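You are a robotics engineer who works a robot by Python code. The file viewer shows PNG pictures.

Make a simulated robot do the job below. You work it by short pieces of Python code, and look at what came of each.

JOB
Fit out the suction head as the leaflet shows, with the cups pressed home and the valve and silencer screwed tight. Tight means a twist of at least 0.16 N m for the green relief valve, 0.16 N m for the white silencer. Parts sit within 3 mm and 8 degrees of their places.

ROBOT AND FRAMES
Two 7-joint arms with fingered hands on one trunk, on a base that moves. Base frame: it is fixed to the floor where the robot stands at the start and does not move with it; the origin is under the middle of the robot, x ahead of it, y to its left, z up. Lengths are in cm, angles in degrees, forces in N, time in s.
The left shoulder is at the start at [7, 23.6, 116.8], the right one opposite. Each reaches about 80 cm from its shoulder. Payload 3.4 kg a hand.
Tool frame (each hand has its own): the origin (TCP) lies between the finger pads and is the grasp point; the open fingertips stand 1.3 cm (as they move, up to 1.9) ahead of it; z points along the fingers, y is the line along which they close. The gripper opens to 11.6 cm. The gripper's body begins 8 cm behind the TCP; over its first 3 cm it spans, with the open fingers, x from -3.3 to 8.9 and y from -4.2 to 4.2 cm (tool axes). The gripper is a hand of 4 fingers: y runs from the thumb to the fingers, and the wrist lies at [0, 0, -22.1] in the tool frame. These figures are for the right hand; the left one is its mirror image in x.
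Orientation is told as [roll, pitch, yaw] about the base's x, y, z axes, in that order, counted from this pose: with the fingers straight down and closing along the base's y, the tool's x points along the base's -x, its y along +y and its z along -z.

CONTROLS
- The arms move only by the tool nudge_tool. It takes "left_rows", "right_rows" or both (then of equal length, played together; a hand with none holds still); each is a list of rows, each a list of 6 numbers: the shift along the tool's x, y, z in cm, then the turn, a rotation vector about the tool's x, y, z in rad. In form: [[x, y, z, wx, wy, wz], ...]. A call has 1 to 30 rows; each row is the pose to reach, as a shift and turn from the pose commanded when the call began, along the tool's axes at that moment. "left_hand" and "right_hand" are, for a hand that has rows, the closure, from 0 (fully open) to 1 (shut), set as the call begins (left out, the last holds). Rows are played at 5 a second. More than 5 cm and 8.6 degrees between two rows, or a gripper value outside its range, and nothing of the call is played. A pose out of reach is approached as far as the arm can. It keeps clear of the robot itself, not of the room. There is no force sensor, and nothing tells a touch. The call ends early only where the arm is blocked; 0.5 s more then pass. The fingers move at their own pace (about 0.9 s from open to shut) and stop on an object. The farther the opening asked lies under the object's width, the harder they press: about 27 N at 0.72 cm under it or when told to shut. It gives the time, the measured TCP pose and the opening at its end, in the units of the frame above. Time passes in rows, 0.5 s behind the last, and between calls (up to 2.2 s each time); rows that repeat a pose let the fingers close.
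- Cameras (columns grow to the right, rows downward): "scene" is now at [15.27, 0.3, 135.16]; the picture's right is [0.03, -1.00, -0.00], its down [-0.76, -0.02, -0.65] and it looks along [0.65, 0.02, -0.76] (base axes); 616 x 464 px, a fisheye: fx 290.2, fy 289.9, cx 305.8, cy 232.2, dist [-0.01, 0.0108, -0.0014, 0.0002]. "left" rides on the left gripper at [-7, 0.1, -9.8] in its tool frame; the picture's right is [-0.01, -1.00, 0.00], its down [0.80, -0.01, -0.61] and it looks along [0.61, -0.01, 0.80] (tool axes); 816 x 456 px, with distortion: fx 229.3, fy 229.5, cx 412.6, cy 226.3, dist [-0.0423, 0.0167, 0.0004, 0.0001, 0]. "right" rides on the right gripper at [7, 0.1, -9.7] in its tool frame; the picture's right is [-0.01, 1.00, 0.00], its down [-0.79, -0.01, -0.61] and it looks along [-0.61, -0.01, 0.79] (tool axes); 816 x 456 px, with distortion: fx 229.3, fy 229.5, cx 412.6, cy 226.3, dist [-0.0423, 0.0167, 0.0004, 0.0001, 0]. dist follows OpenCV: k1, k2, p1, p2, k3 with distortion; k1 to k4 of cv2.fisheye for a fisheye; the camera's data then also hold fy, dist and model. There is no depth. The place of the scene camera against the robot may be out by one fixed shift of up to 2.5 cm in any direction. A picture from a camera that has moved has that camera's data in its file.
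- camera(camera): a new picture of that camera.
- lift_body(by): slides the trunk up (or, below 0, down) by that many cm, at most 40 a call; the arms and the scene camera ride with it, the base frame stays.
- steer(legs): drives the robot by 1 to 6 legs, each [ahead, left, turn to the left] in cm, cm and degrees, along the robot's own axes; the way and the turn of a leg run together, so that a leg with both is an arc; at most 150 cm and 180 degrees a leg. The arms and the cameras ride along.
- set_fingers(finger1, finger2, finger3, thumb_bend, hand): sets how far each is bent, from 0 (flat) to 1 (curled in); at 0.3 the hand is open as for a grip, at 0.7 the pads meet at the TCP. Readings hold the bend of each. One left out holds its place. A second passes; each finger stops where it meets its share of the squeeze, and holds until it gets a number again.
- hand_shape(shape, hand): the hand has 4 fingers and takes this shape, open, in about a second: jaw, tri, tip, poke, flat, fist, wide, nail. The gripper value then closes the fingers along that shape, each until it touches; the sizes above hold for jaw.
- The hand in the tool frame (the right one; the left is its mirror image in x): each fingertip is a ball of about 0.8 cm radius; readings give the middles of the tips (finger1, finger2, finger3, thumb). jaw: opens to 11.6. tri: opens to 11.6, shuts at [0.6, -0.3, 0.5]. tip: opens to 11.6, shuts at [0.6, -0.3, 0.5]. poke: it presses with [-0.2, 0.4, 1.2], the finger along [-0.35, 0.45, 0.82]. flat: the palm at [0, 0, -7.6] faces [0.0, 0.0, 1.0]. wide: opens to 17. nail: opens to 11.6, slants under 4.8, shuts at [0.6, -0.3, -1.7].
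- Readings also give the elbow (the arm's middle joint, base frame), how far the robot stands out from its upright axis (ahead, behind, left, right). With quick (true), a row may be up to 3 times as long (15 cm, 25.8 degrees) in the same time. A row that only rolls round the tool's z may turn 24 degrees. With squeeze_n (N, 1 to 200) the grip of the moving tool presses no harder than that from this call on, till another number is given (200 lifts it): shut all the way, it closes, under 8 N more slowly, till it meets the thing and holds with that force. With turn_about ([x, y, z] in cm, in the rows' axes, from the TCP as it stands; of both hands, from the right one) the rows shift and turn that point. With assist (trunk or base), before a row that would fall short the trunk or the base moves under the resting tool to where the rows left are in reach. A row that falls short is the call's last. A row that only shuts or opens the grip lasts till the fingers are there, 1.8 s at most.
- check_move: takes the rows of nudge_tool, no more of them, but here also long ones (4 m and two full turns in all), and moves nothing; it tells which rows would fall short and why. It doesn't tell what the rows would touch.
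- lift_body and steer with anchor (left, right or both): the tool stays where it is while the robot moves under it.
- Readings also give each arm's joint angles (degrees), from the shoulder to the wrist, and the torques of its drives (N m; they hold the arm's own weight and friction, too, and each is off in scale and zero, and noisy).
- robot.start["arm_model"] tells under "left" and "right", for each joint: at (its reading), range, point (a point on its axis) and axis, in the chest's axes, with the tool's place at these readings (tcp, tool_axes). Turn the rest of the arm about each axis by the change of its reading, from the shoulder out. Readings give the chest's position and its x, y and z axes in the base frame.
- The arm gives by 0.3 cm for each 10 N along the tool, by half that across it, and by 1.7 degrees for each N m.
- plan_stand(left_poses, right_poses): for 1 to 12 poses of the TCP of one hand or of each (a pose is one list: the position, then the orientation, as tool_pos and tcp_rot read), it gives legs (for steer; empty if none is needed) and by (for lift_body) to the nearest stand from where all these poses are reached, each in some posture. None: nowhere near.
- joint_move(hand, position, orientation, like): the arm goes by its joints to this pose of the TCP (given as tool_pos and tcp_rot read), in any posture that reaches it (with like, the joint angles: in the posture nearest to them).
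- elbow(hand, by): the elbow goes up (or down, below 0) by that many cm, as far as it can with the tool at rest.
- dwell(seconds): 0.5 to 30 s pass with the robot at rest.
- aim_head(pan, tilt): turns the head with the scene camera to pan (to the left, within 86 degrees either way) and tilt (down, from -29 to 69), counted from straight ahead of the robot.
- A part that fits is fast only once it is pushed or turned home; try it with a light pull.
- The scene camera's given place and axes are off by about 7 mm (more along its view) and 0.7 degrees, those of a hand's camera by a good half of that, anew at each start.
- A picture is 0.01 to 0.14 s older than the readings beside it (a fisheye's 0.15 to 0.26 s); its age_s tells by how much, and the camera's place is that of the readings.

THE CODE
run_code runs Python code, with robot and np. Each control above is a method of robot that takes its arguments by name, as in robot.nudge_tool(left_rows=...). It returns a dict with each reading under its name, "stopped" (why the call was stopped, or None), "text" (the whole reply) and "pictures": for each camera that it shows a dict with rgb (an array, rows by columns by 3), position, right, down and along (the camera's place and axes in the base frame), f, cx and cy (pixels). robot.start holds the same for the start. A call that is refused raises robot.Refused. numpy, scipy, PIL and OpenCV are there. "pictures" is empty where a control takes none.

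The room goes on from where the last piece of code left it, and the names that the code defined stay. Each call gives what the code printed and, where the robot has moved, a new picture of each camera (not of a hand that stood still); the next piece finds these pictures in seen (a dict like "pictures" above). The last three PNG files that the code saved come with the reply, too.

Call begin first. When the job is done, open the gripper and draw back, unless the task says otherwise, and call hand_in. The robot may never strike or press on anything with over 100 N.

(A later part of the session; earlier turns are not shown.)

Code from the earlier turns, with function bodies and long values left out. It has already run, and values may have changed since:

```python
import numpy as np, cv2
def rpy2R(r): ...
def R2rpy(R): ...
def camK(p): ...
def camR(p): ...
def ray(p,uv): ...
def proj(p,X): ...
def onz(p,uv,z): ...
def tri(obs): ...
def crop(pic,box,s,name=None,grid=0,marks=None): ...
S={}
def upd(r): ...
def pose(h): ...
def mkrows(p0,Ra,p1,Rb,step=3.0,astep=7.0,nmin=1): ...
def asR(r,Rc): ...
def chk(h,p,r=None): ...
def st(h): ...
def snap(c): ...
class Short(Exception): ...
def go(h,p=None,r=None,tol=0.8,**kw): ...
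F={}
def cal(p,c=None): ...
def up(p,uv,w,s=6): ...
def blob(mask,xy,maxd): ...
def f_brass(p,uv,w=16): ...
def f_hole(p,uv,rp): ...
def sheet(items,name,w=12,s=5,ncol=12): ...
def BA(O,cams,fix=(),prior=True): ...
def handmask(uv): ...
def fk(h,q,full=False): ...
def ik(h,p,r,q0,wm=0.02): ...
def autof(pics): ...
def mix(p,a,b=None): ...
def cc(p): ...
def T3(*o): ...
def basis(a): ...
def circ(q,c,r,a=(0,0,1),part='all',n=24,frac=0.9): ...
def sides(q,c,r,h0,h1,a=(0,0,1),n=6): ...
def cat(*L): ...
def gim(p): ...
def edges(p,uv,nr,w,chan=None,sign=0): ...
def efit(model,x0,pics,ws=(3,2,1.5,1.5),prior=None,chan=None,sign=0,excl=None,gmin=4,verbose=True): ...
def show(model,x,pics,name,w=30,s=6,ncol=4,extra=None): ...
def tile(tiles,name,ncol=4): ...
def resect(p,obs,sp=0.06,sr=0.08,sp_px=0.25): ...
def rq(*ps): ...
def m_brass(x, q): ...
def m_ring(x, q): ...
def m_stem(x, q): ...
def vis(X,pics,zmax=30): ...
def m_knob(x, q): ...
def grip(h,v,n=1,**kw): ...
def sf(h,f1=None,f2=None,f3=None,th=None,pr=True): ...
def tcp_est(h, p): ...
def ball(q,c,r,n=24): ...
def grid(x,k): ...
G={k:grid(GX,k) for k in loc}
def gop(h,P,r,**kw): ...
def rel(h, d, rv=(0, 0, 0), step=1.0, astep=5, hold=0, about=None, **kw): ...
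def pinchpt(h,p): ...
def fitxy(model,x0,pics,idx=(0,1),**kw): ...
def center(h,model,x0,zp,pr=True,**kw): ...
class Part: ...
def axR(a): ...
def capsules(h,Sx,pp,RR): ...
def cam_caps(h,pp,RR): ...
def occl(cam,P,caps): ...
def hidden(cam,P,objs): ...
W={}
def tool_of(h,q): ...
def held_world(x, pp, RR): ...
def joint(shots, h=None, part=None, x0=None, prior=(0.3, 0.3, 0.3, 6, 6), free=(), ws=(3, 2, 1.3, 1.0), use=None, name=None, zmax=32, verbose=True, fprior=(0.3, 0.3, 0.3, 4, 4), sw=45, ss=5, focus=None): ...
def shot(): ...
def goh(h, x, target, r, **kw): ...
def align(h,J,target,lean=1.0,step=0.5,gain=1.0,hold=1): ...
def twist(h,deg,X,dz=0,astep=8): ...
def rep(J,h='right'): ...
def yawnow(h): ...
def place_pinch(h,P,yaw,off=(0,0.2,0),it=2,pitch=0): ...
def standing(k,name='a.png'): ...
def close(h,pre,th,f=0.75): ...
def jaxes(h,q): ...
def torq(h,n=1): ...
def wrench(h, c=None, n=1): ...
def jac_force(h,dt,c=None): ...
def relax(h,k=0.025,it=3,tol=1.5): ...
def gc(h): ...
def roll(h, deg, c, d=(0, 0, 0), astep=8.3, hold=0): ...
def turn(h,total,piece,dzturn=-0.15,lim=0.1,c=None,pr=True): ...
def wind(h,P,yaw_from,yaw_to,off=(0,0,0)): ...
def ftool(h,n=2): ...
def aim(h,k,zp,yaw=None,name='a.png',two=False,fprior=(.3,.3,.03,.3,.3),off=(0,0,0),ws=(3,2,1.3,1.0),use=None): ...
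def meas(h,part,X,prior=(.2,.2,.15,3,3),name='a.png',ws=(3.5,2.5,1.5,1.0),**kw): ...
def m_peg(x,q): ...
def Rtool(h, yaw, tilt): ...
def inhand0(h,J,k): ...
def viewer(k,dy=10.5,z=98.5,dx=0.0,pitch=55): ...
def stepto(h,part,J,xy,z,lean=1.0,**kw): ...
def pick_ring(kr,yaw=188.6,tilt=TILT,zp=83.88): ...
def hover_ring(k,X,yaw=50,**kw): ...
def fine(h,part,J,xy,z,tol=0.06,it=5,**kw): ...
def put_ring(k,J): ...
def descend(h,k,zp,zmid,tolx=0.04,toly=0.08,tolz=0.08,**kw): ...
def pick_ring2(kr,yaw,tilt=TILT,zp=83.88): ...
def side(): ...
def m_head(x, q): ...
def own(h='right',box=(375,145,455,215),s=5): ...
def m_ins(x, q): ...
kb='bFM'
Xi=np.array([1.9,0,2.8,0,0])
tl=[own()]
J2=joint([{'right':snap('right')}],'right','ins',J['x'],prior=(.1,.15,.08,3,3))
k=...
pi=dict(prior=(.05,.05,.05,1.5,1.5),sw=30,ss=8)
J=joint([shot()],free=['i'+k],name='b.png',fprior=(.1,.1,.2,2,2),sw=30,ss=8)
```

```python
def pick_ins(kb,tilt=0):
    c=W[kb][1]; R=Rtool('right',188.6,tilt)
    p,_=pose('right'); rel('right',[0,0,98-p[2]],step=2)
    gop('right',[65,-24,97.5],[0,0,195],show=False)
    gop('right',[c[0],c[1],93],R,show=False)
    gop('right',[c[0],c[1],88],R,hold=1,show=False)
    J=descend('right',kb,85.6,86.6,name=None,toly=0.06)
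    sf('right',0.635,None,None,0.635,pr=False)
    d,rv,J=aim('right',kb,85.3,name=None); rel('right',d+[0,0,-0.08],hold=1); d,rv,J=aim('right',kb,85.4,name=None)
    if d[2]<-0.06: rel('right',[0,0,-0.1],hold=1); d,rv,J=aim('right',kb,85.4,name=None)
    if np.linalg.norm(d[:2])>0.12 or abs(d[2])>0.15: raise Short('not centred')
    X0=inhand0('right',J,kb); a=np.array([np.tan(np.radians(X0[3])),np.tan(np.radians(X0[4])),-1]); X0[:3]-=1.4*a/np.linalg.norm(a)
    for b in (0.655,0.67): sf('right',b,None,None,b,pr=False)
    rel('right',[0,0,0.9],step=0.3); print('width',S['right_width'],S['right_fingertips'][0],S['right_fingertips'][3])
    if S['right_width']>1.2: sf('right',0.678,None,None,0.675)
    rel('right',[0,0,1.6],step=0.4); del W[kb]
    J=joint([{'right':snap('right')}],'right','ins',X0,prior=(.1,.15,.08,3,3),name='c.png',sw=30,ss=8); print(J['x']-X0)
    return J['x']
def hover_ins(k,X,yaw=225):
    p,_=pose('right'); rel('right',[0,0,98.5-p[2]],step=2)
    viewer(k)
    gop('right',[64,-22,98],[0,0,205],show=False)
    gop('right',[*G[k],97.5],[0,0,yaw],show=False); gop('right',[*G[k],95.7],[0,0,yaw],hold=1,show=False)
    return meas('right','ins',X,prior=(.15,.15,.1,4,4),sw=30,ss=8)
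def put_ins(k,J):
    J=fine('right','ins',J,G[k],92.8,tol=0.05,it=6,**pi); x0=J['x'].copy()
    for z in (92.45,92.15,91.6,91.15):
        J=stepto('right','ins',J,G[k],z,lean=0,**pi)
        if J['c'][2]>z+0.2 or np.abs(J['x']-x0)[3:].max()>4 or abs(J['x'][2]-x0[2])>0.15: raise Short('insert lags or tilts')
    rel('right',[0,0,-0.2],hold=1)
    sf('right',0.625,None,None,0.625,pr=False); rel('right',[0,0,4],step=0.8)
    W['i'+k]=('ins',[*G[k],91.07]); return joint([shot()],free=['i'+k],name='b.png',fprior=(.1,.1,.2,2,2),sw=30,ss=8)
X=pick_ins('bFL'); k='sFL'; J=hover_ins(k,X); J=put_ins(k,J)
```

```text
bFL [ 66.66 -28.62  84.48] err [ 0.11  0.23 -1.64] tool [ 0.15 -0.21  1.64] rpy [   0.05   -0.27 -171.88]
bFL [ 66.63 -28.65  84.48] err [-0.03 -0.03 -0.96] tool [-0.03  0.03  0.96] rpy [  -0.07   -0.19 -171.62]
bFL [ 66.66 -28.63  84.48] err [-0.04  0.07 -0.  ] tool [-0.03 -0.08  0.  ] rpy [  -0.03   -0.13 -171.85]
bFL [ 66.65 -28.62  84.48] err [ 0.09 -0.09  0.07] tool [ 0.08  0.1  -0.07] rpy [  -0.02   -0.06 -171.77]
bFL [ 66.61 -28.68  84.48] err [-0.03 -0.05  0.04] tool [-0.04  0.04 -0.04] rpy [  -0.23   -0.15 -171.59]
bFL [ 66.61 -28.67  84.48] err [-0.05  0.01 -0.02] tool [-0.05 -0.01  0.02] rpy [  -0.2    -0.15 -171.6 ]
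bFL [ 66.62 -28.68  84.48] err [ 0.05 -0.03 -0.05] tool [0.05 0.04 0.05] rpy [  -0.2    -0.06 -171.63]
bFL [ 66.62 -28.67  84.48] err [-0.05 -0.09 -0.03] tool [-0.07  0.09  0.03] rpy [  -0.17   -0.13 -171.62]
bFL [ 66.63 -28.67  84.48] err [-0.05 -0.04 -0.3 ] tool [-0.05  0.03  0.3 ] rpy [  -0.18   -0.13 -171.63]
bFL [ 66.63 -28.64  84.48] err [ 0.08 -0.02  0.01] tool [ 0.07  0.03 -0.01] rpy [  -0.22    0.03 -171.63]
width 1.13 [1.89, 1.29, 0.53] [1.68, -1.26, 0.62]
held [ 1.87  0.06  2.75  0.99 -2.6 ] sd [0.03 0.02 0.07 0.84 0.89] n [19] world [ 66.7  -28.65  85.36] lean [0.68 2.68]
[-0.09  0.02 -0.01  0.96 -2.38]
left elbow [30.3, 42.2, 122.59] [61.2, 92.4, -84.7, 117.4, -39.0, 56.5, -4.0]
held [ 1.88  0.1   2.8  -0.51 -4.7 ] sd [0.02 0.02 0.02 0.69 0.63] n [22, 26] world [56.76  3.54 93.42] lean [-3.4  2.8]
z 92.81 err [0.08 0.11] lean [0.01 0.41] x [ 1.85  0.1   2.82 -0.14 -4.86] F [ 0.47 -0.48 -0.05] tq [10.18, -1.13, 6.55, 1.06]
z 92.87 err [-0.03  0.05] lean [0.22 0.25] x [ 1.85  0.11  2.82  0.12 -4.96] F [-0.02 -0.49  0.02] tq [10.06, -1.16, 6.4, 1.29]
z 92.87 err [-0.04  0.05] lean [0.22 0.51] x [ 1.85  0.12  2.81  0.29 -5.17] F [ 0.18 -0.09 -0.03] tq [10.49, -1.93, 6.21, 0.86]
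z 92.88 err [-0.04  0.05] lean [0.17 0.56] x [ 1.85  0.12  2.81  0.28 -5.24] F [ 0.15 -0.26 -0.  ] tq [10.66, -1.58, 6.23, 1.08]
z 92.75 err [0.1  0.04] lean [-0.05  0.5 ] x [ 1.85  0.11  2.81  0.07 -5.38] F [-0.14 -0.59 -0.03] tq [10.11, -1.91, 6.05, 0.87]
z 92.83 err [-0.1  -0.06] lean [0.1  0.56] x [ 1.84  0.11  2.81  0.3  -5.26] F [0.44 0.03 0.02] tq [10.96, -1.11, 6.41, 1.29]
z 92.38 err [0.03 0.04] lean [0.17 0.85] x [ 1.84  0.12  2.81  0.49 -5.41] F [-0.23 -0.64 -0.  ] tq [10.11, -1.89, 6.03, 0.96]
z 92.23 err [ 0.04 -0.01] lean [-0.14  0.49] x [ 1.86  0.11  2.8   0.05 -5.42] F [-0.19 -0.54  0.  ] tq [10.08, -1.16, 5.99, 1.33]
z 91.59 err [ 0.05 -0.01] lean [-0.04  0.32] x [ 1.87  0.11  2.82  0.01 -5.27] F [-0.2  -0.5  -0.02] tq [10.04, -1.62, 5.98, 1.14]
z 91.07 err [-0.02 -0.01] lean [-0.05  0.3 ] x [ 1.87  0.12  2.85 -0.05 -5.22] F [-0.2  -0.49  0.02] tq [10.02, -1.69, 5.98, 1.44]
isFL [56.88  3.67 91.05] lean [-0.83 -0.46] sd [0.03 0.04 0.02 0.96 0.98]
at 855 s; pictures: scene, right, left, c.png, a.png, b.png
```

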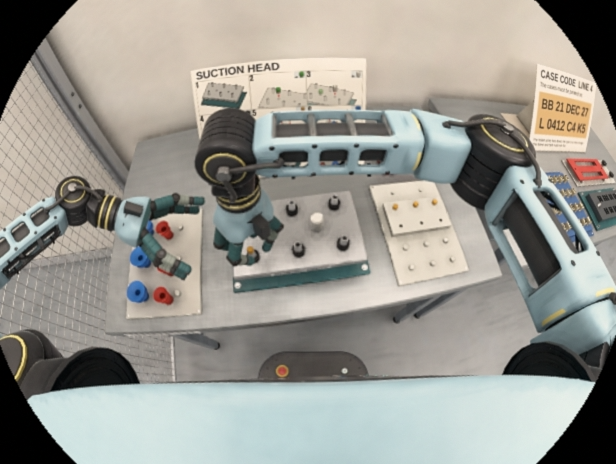

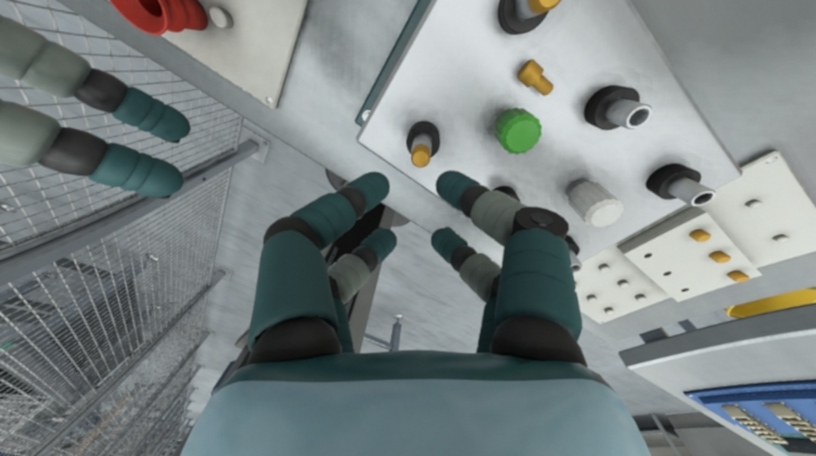

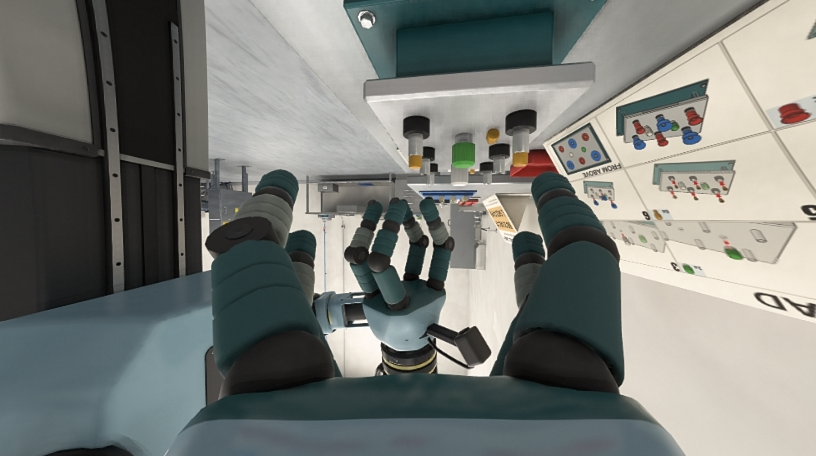

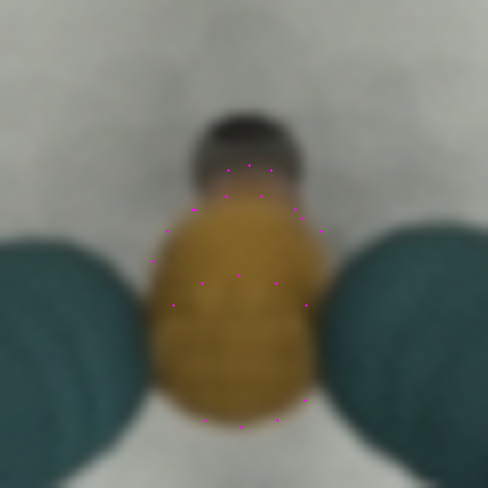

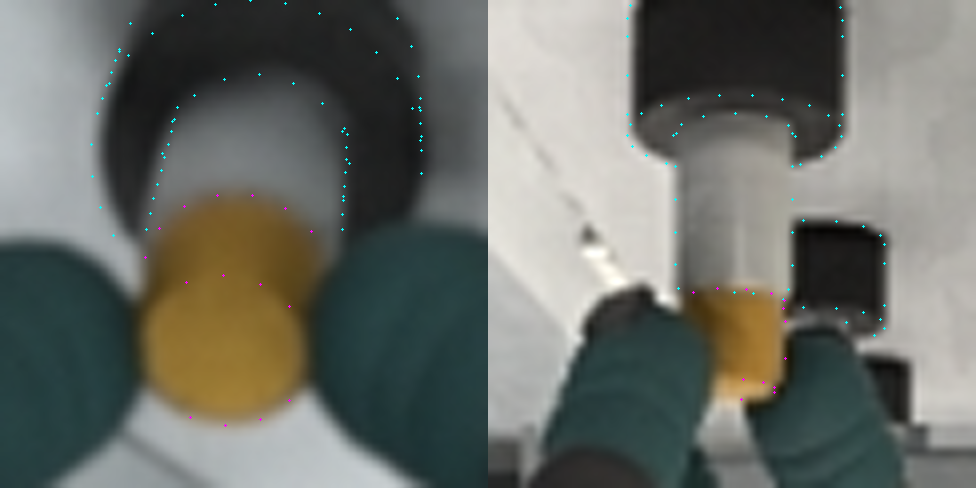

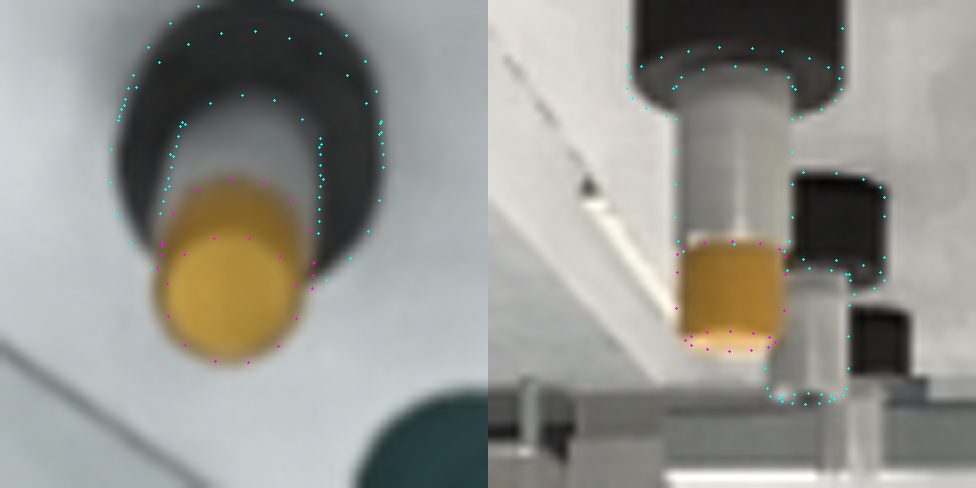

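```python
X=pick_ins('bBL',tilt=4); k='sFM'; J=hover_ins(k,X); J=put_ins(k,J)
```

```text
bBL [ 71.55 -27.91  84.48] err [-0.13  0.15 -1.54] tool [ 0.01 -0.16  1.54] rpy [  -0.32   -4.08 -171.43]
bBL [ 71.58 -27.91  84.48] err [-0.07  0.04 -0.97] tool [ 0.01 -0.05  0.97] rpy [  -0.22   -4.   -171.45]
bBL [ 71.59 -27.92  84.48] err [ 0.02 -0.03 -0.01] tool [0.01 0.03 0.01] rpy [  -0.24   -3.94 -171.48]
bBL [ 71.59 -27.91  84.48] err [ 0.03 -0.02 -0.32] tool [0.04 0.03 0.32] rpy [  -0.22   -3.9  -171.44]
bBL [ 71.58 -27.91  84.48] err [ 0.03 -0.01  0.01] tool [ 0.03  0.02 -0.01] rpy [  -0.05   -3.83 -171.44]
width 1.12 [1.92, 1.36, 0.49] [1.88, -1.42, 0.62]
held [ 2.05  0.07  2.77 -4.4  -4.87] sd [0.03 0.02 0.07 0.72 0.56] n [27] world [ 71.68 -27.98  85.56] lean [-1.13  4.46]
[-0.01  0.05  0.02 -0.58 -4.82]
left elbow [35.06, 41.23, 119.79] [61.3, 80.6, -83.3, 122.3, -49.7, 46.1, 12.6]
held [ 2.05  0.13  2.8  -4.59 -6.73] sd [0.02 0.02 0.02 0.62 0.51] n [29, 28] world [58.43 -5.26 93.16] lean [-7.78  1.15]
z 92.76 err [ 0.07 -0.01] lean [-0.45  0.59] x [ 2.05  0.14  2.8  -4.53 -7.16] F [ 0.71 -0.03 -0.05] tq [10.5, -1.49, 6.37, 0.88]
z 92.7 err [-0.08  0.11] lean [-0.05  0.34] x [ 2.05  0.15  2.81 -4.63 -7.42] F [ 0.77 -0.52 -0.03] tq [10.47, -0.69, 6.39, 0.97]
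z 92.83 err [-0.03 -0.06] lean [-0.24  0.09] x [ 2.05  0.15  2.82 -4.87 -7.4 ] F [ 0.82  0.25 -0.  ] tq [11.35, -0.55, 6.36, 1.32]
z 92.85 err [-0.03 -0.06] lean [-0.1  -0.11] x [ 2.05  0.15  2.82 -4.91 -7.16] F [ 0.48 -0.13 -0.01] tq [11.04, -0.99, 6.1, 1.05]
z 92.82 err [-0.03  0.03] lean [-0.21 -0.07] x [ 2.06  0.15  2.82 -4.96 -7.26] F [ 0.25 -0.24 -0.  ] tq [10.46, -1.39, 6.0, 0.89]
z 92.41 err [ 0.   -0.05] lean [-0.17  0.03] x [ 2.05  0.15  2.82 -4.9  -7.35] F [ 0.25 -0.34 -0.01] tq [10.53, -0.62, 5.98, 1.32]
z 92.15 err [0.02 0.04] lean [-0.64  0.31] x [ 2.06  0.17  2.83 -5.   -7.84] F [ 0.11 -0.47 -0.02] tq [10.45, -1.47, 5.9, 1.06]
z 91.58 err [-0.06 -0.04] lean [-0.93  0.17] x [ 2.09  0.17  2.82 -5.31 -8.  ] F [0.49 0.06 0.02] tq [10.56, -1.47, 6.06, 0.98]
z 91.17 err [0.03 0.01] lean [-0.99  0.14] x [ 2.11  0.16  2.82 -5.4  -8.  ] F [ 0.06 -0.46 -0.02] tq [10.46, -1.47, 5.93, 1.05]
isFM [58.23 -5.19 91.06] lean [-0.03  0.53] sd [0.04 0.04 0.02 0.98 0.99]
at 885 s; pictures: scene, right, left, c.png, a.png, b.png
```

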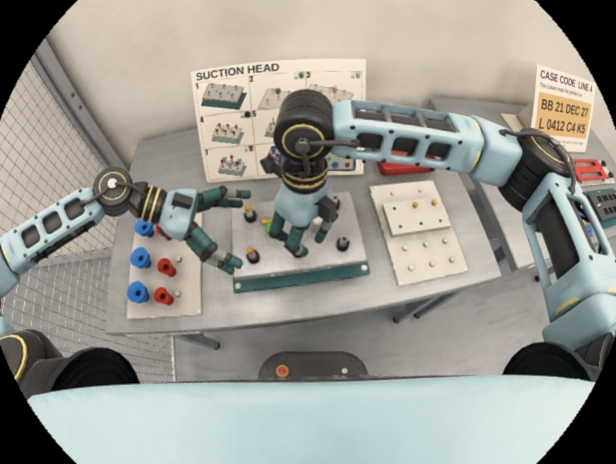

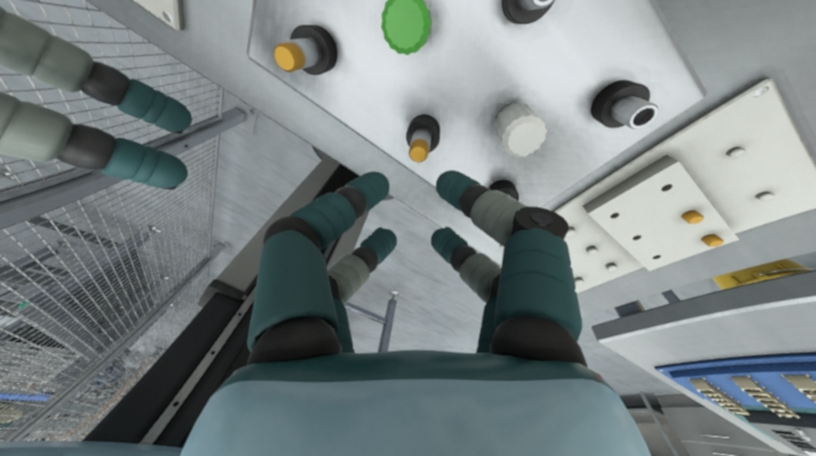

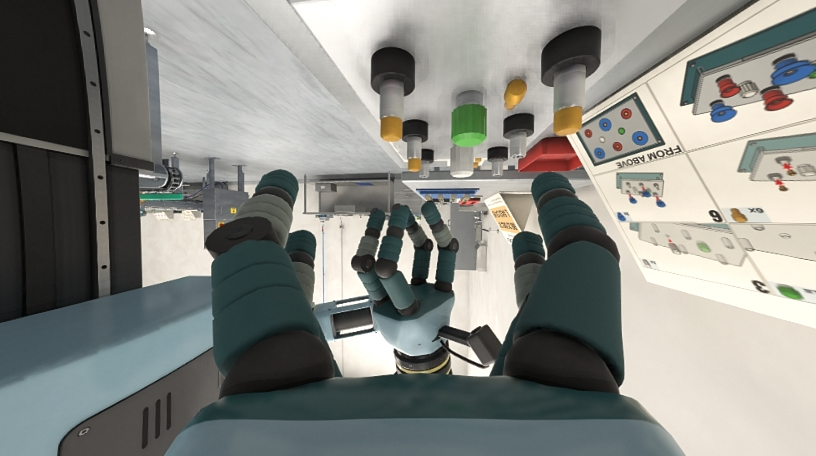

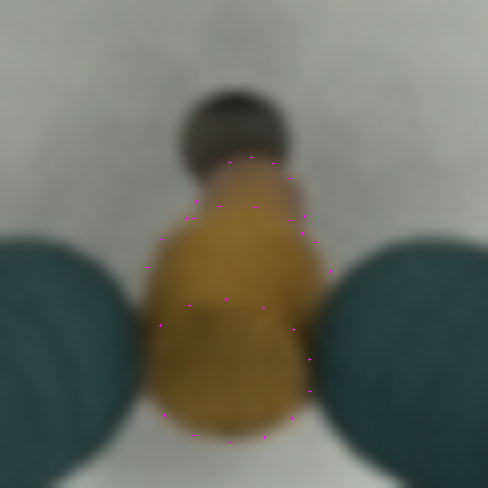

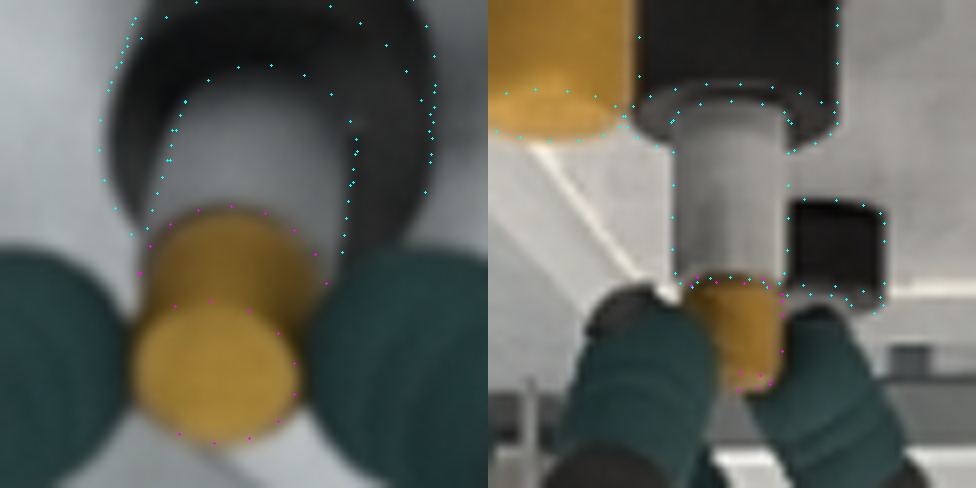

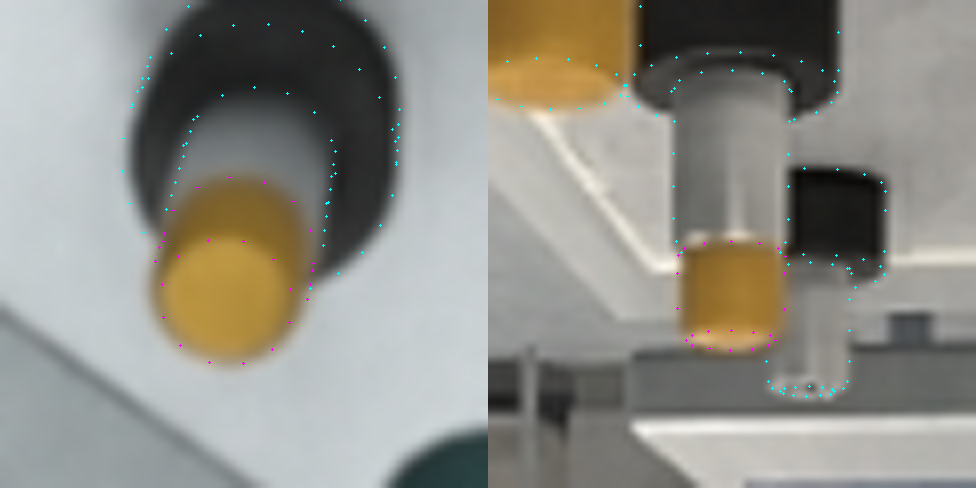

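```python
X=pick_ins('bBM',tilt=4); k='sBR'; J=hover_ins(k,X); J=put_ins(k,J)
```

```text
bBM [ 72.42 -33.35  84.48] err [ 0.15  0.34 -1.76] tool [ 0.32 -0.31  1.74] rpy [  -0.07   -3.93 -171.25]
bBM [ 72.4  -33.35  84.48] err [ 0.02 -0.14 -0.8 ] tool [0.05 0.14 0.8 ] rpy [  -0.05   -3.83 -171.3 ]
bBM [ 72.41 -33.35  84.48] err [-0.17  0.13  0.03] tool [-0.15 -0.15 -0.02] rpy [  -0.02   -3.9  -171.23]
bBM [ 72.42 -33.35  84.48] err [ 0.05 -0.01 -0.03] tool [0.05 0.01 0.03] rpy [  -0.     -3.88 -171.31]
bBM [ 72.42 -33.35  84.48] err [ 0.02 -0.04  0.03] tool [ 0.01  0.04 -0.03] rpy [  -0.01   -3.89 -171.31]
bBM [ 72.42 -33.34  84.48] err [ 0.01 -0.03 -0.28] tool [0.03 0.03 0.28] rpy [  -0.01   -3.89 -171.31]
bBM [ 72.41 -33.35  84.48] err [ 0.02  0.03 -0.01] tool [ 0.03 -0.03  0.01] rpy [  -0.12   -3.69 -171.32]
width 1.02 [1.82, 1.29, 0.51] [1.86, -1.26, 0.49]
held [ 2.09 -0.07  2.78 -3.45 -0.07] sd [0.04 0.03 0.08 1.09 0.96] n [15] world [ 72.44 -33.19  85.41] lean [0.35 0.11]
[ 0.03 -0.05  0.    0.23  0.05]
left elbow [45.7, 35.3, 116.79] [66.5, 54.2, -82.1, 99.3, -55.5, 48.4, 21.7]
held [ 2.02 -0.04  2.62 -5.56  3.  ] sd [0.06 0.03 0.03 2.12 1.51] n [12, 7] world [ 69.05 -12.55  93.57] lean [-2.06 -6.43]
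z 92.97 err [-0.02 -0.06] lean [-0.31  1.04] x [ 2.02 -0.04  2.57 -5.18  2.16] F [-0.22  0.13 -0.03] tq [12.04, -0.25, 6.04, 0.75]
z 92.95 err [-0.01 -0.1 ] lean [-0.54  0.76] x [ 2.   -0.04  2.49 -4.86  1.39] F [-0.01  0.19 -0.04] tq [11.85, -0.25, 5.96, 0.99]
z 92.8 err [-0.04  0.03] lean [-2.26  0.32] x [ 1.96 -0.05  2.48 -6.45  0.5 ] F [-0.39  0.1   0.01] tq [11.85, -1.05, 5.87, 0.59]
z 92.79 err [-0.06  0.06] lean [-3.79  0.63] x [ 1.95 -0.07  2.47 -7.29 -0.83] F [ 0.07  0.3  -0.01] tq [12.16, -0.82, 6.08, 0.92]
z 92.78 err [-0.05  0.07] lean [-4.23  0.6 ] x [ 1.97 -0.07  2.48 -7.62 -1.11] F [ 0.1   0.39 -0.02] tq [12.37, -0.56, 6.06, 0.8]
z 92.92 err [0.04 0.04] lean [-3.65  0.38] x [ 1.94 -0.08  2.4  -7.36 -0.5 ] F [0.27 0.61 0.01] tq [12.76, -0.24, 6.18, 1.05]
z 92.56 err [-0.03 -0.11] lean [-3.34 -1.01] x [ 1.87 -0.11  2.33 -8.12  0.72] F [-0.28  0.11 -0.03] tq [11.87, -0.27, 5.93, 0.9]
z 92.2 err [-0.03  0.03] lean [-2.33 -0.86] x [ 1.92 -0.16  2.34 -7.27  1.33] F [-0.13  0.28 -0.01] tq [12.14, -1.11, 6.02, 0.57]
z 91.51 err [0.  0.1] lean [-2.14 -1.22] x [ 1.93 -0.18  2.35 -7.43  1.62] F [-0.37  0.19 -0.07] tq [11.8, -0.22, 5.89, 0.83]
z 91.15 err [ 0.01 -0.05] lean [-2.97 -2.06] x [ 1.89 -0.18  2.33 -8.67  1.63] F [-0.28  0.34 -0.04] tq [11.79, -0.29, 5.77, 1.04]
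isBR [ 69.1  -12.73  91.29] lean [ 1.34 -0.54] sd [0.04 0.04 0.03 1.27 1.24]
at 916 s; pictures: scene, right, left, c.png, a.png, b.png
```

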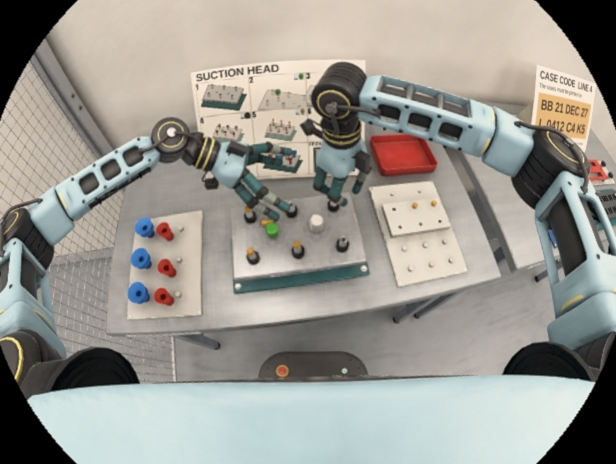

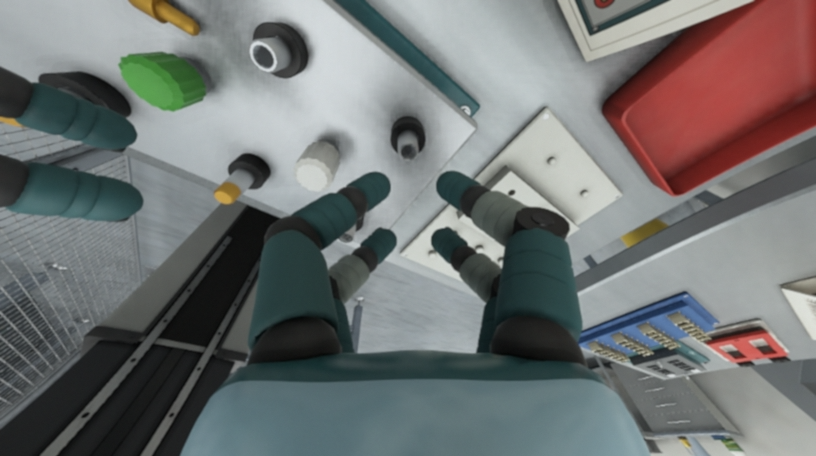

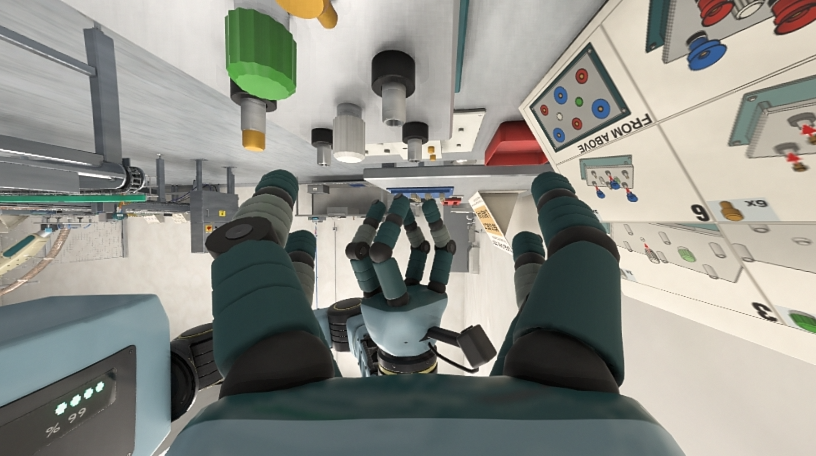

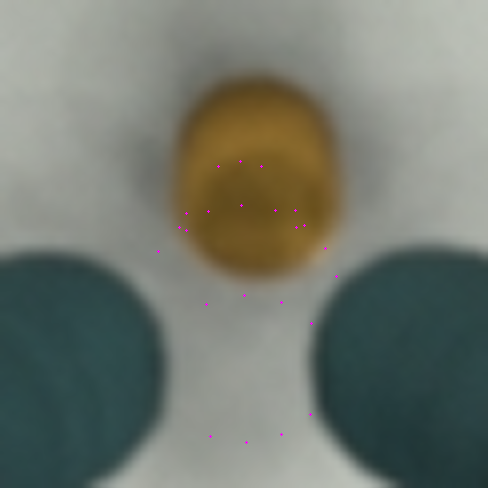

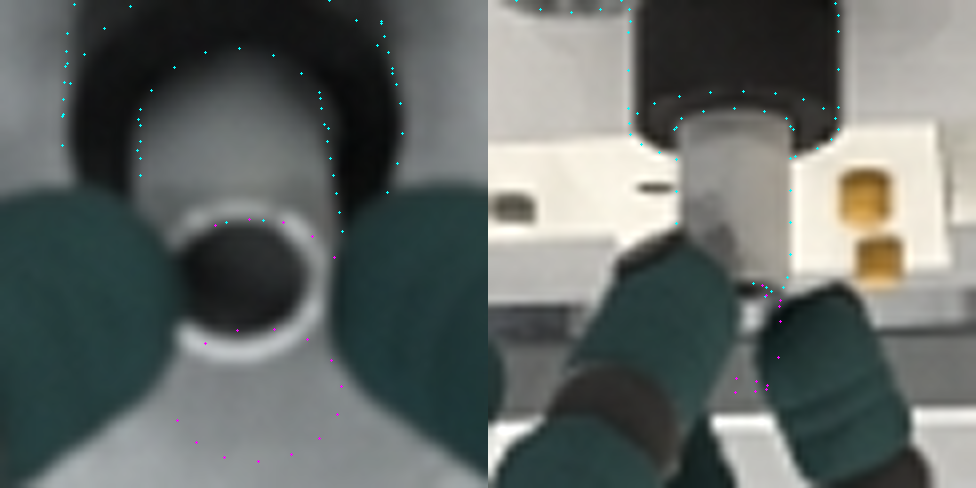

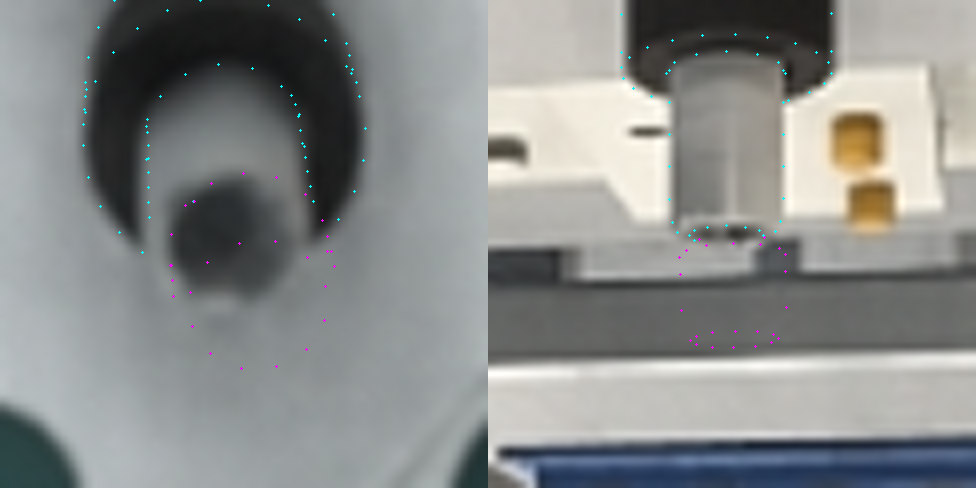

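```python
del W['isBR']; W['bBM']=('head',[*F['bBM'][:2],84.48])
def brassfrac(p,X):
    q=cc(p); pp,RR=tool_of('right',q); u,v=proj(q,pp+RR@np.array(X)); c=p['rgb'][int(v)-3:int(v)+4,int(u)-4:int(u)+5].astype(float)
    return float((((c[...,0]-c[...,2])/(c[...,0]+c[...,2]+1))>0.25).mean())
def holding(): return brassfrac(snap('right'),[1.85,0,0.3])>0.7
def pick_ins(kb,tilt=0,travel=True):
    c=W[kb][1]; R=Rtool('right',188.6,tilt)
    if travel:
        p,_=pose('right'); rel('right',[0,0,98-p[2]],step=2)
        gop('right',[65,-24,97.5],[0,0,195],show=False)
        gop('right',[c[0],c[1],93],R,show=False)
    for att in range(3):
        gop('right',[c[0],c[1],88],R,hold=1,show=False)
        J=descend('right',kb,85.6,86.6,name=None,toly=0.06)
        sf('right',0.64,None,None,0.64,pr=False)
        d,rv,J=aim('right',kb,85.3,name=None); rel('right',d+[0,0,-0.2],hold=1); d,rv,J=aim('right',kb,85.4,name=None); print(S['right_joint torques'])
        if np.linalg.norm(d[:2])>0.14 or abs(d[2])>0.2: raise Short('not centred')
        X0=inhand0('right',J,kb); a=np.array([np.tan(np.radians(X0[3])),np.tan(np.radians(X0[4])),-1]); X0[:3]-=1.4*a/np.linalg.norm(a)
        for b in (0.658,0.674): sf('right',b,None,None,b,pr=False)
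        rel('right',[0,0,1.2],step=0.25); print('width',S['right_width'],S['right_fingertips'][0],S['right_fingertips'][3])
        Wk=W.pop(kb); J=joint([{'right':snap('right')}],'right','ins',X0,prior=(.1,.15,.08,3,3),name='c.png',sw=30,ss=8); print(J['x']-X0)
        if holding() and abs(J['x'][4]-X0[4])<6:
            rel('right',[0,0,1.5],step=0.4)
            if holding(): return J['x']
            raise Short('lost above the hole')
        W[kb]=Wk; print('no good hold, again'); rel('right',[0,0,-0.7],step=0.3); sf('right',0.625,None,None,0.625,pr=False)
    raise Short('no hold')
X=pick_ins('bBM',tilt=3)
```

```text
bBM [ 72.41 -33.35  84.48] err [ 0.05  0.2  -1.29] tool [ 0.14 -0.2   1.28] rpy [   0.32   -3.05 -171.32]
bBM [ 72.46 -33.4   84.48] err [ 0.03  0.03 -0.81] tool [ 0.08 -0.04  0.8 ] rpy [   0.52   -3.06 -171.48]
bBM [ 72.41 -33.36  84.48] err [-0.19  0.02 -0.32] tool [-0.17 -0.06  0.33] rpy [   0.33   -3.07 -171.27]
bBM [ 72.41 -33.35  84.48] err [0.   0.04 0.03] tool [ 0.01 -0.04 -0.03] rpy [   0.36   -3.   -171.31]
bBM [ 72.42 -33.35  84.48] err [ 0.03  0.03 -0.26] tool [ 0.04 -0.03  0.26] rpy [   0.34   -3.01 -171.3 ]
bBM [ 72.42 -33.34  84.48] err [ 0.03 -0.12 -0.01] tool [0.01 0.12 0.01] rpy [   0.26   -2.75 -171.31]
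[8.6, 1.01, 4.04, 0.83, -0.03, -0.23, -0.03]
width 1.13 [1.89, 1.32, 0.55] [1.85, -1.25, 0.53]
held [ 1.96  0.07  2.77 -0.46 -3.44] sd [0.03 0.03 0.07 0.79 0.94] n [18] world [ 72.31 -33.4   83.9 ] lean [2.04 4.17]
[-0.05 -0.04  0.    2.28 -3.7 ]
at 930 s; pictures: scene, right, c.png
```

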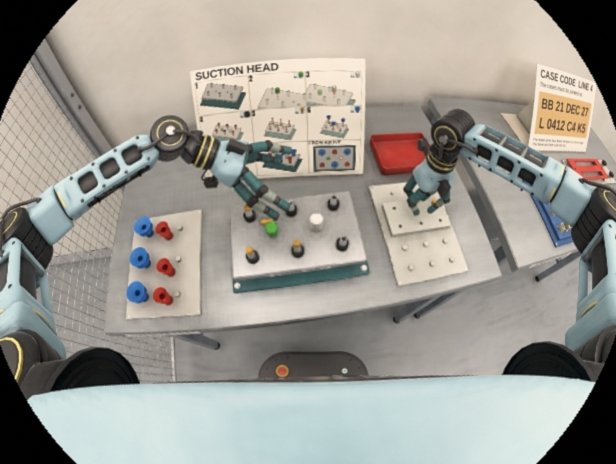

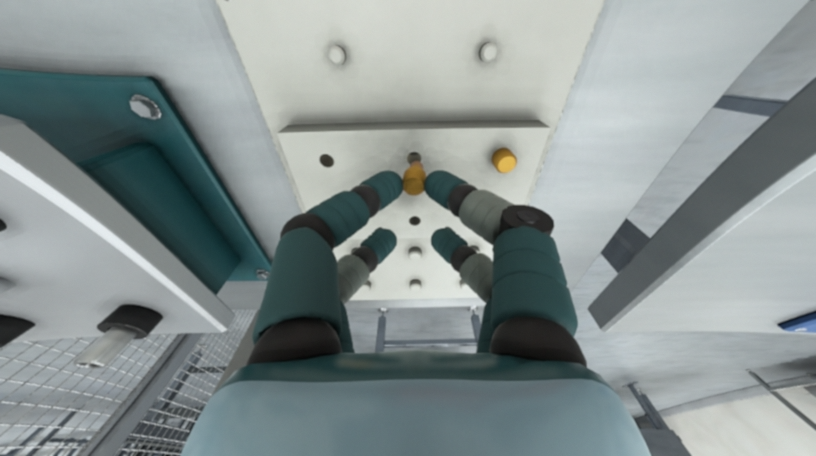

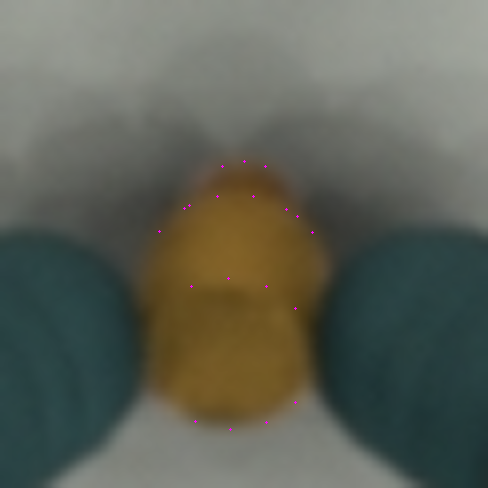

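```python
k='sBR'; J=hover_ins(k,X); assert holding(); J=put_ins(k,J)
X=pick_ins('bBR',tilt=3)
```

```text
left elbow [45.75, 35.32, 116.85] [66.6, 54.2, -81.8, 99.5, -55.1, 48.4, 21.9]
held [ 2.03  0.16  2.84 -3.1  -5.28] sd [0.02 0.02 0.02 0.68 0.73] n [21, 27] world [ 69.36 -12.85  93.34] lean [-5.81  1.59]
z 92.72 err [0.02 0.08] lean [ 0.02 -0.31] x [ 2.05  0.17  2.81 -3.35 -5.38] F [ 0.73  0.07 -0.04] tq [11.98, -1.04, 6.35, 0.76]
z 92.83 err [ 0.02 -0.01] lean [-0.18  0.09] x [ 2.05  0.19  2.79 -3.15 -5.77] F [ 0.81  0.05 -0.01] tq [12.8, -0.29, 6.3, 1.16]
z 92.47 err [ 0.09 -0.09] lean [-0.08  0.11] x [ 2.05  0.17  2.81 -3.07 -5.78] F [-0.01 -0.33  0.02] tq [12.01, -0.17, 6.04, 1.13]
z 92.13 err [0.04 0.08] lean [-0.74  0.31] x [ 2.06  0.2   2.8  -3.4  -6.36] F [-0.07 -0.35  0.02] tq [12.0, -0.93, 6.0, 1.24]
z 91.59 err [-0.07 -0.05] lean [-0.38  0.25] x [ 2.09  0.2   2.8  -3.24 -6.11] F [ 0.18 -0.16 -0.06] tq [11.9, -0.14, 6.02, 1.2]
z 91.09 err [-0.03 -0.  ] lean [-0.85 -0.12] x [ 2.09  0.2   2.81 -3.77 -6.09] F [-0.07 -0.25  0.01] tq [12.02, -0.11, 5.91, 1.22]
isBR [ 69.07 -12.67  91.02] lean [-0.25  0.68] sd [0.04 0.04 0.02 1.13 1.1 ]
bBR [ 73.3  -38.71  84.48] err [ 0.12  0.08 -1.52] tool [ 0.21 -0.07  1.51] rpy [   0.37   -3.02 -171.27]
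bBR [ 73.26 -38.71  84.48] err [-0.03 -0.05 -1.05] tool [0.02 0.03 1.05] rpy [   0.37   -3.05 -171.17]
bBR [ 73.28 -38.64  84.48] err [-0.01 -0.23  0.04] tool [-0.05  0.23 -0.04] rpy [   0.37   -3.07 -171.25]
bBR [ 73.21 -38.65  84.48] err [-0.03 -0.06 -0.  ] tool [-0.04  0.05  0.  ] rpy [   0.3    -3.03 -171.25]
bBR [ 73.27 -38.68  84.48] err [0.04 0.1  0.04] tool [ 0.05 -0.09 -0.05] rpy [   0.32   -3.01 -171.23]
bBR [ 73.23 -38.72  84.48] err [0.03 0.05 0.03] tool [ 0.04 -0.04 -0.04] rpy [   0.37   -3.04 -171.24]
bBR [ 73.24 -38.72  84.48] err [ 0.03  0.01 -0.28] tool [ 0.04 -0.01  0.28] rpy [   0.36   -3.04 -171.23]
bBR [ 73.21 -38.66  84.48] err [ 0.02 -0.11  0.08] tool [ 0.    0.11 -0.08] rpy [   0.33   -2.67 -171.24]
[9.0, 1.33, 4.22, 0.85, -0.01, -0.2, 0.02]
width 1.13 [1.9, 1.3, 0.57] [1.87, -1.33, 0.62]
held [ 2.02  0.05  2.72 -3.41 -2.83] sd [0.03 0.02 0.07 0.8  0.81] n [22] world [ 73.26 -38.72  84.16] lean [-0.97  3.05]
[ 0.03 -0.04  0.02 -0.73 -3.16]
at 960 s; pictures: scene, right, left, a.png, b.png, c.png
```

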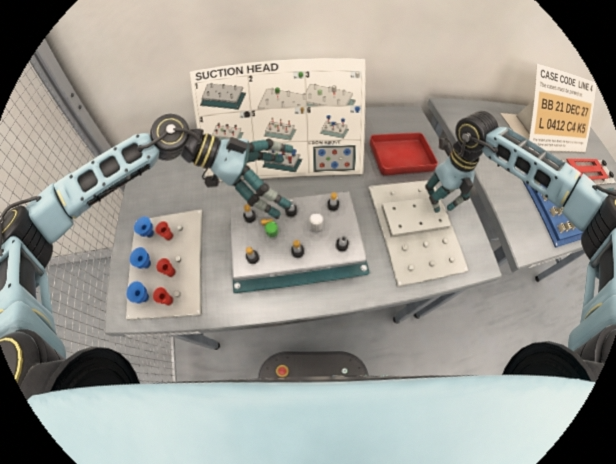

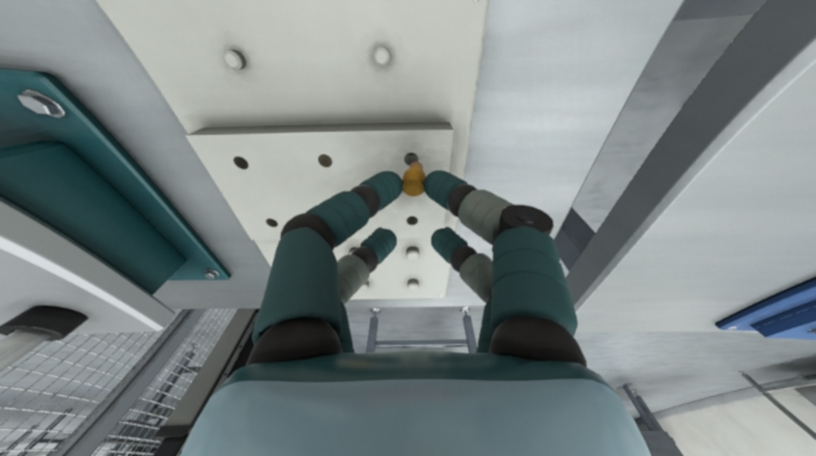

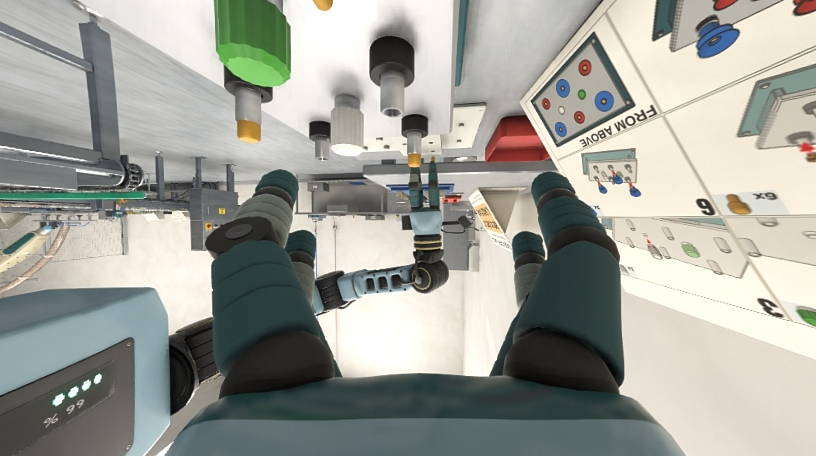

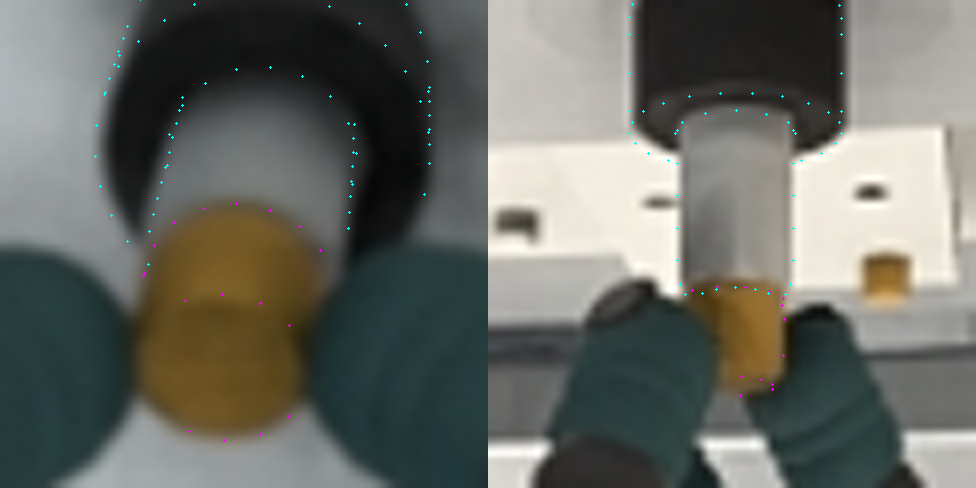

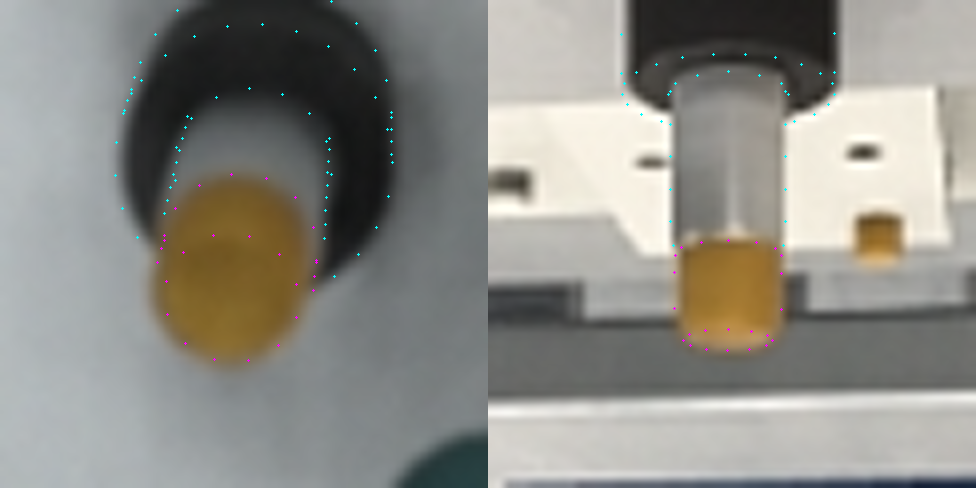

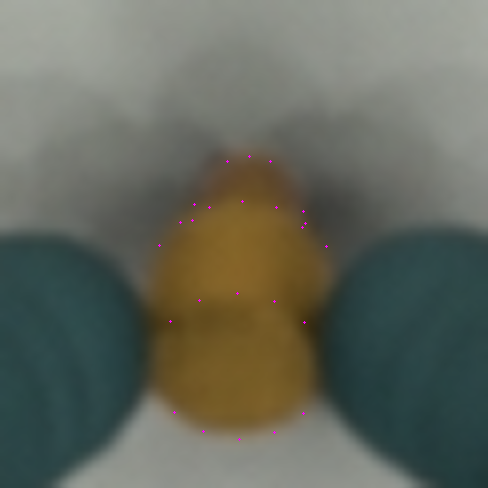

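```python
k='sFR'; J=hover_ins(k,X); assert holding(); J=put_ins(k,J)
```

```text
left elbow [41.34, 38.42, 118.02] [65.5, 65.6, -86.9, 122.0, -63.6, 37.9, 31.8]
held [ 1.99  0.14  2.82 -4.23 -5.31] sd [0.02 0.02 0.02 0.66 0.68] n [23, 27] world [ 59.73 -14.29  93.28] lean [-6.6   1.05]
z 92.88 err [-0.06 -0.23] lean [-0.46  0.21] x [ 1.99  0.16  2.84 -4.48 -5.76] F [ 0.05 -0.26 -0.06] tq [9.94, 0.06, 5.76, 0.91]
z 92.8 err [ 0.03 -0.01] lean [0.12 0.06] x [ 1.98  0.15  2.84 -4.32 -5.87] F [ 0.67 -0.51 -0.03] tq [9.99, -0.22, 6.16, 0.94]
z 92.54 err [ 0.07 -0.05] lean [-0.08  0.31] x [ 1.98  0.17  2.86 -4.29 -6.28] F [ 0.06 -0.41 -0.05] tq [10.04, -0.01, 5.71, 1.44]
z 92.1 err [-0.  0.] lean [-1.31 -0.06] x [ 2.02  0.2   2.88 -5.39 -6.9 ] F [ 0.18 -0.26  0.01] tq [10.01, -0.56, 5.79, 1.33]
z 91.62 err [-0.04  0.01] lean [-1.69  0.2 ] x [ 2.03  0.22  2.88 -5.5  -7.43] F [ 0.02 -0.37 -0.01] tq [10.01, -0.06, 5.61, 1.19]
z 91.13 err [-0.02  0.08] lean [-2.17  0.14] x [ 2.02  0.25  2.93 -5.85 -7.74] F [ 0.66  0.06 -0.05] tq [10.07, 0.02, 5.61, 1.47]
isFR [ 59.52 -14.09  91.05] lean [-0.59  0.3 ] sd [0.04 0.04 0.02 0.99 1.  ]
at 976 s; pictures: scene, right, left, a.png, b.png
```

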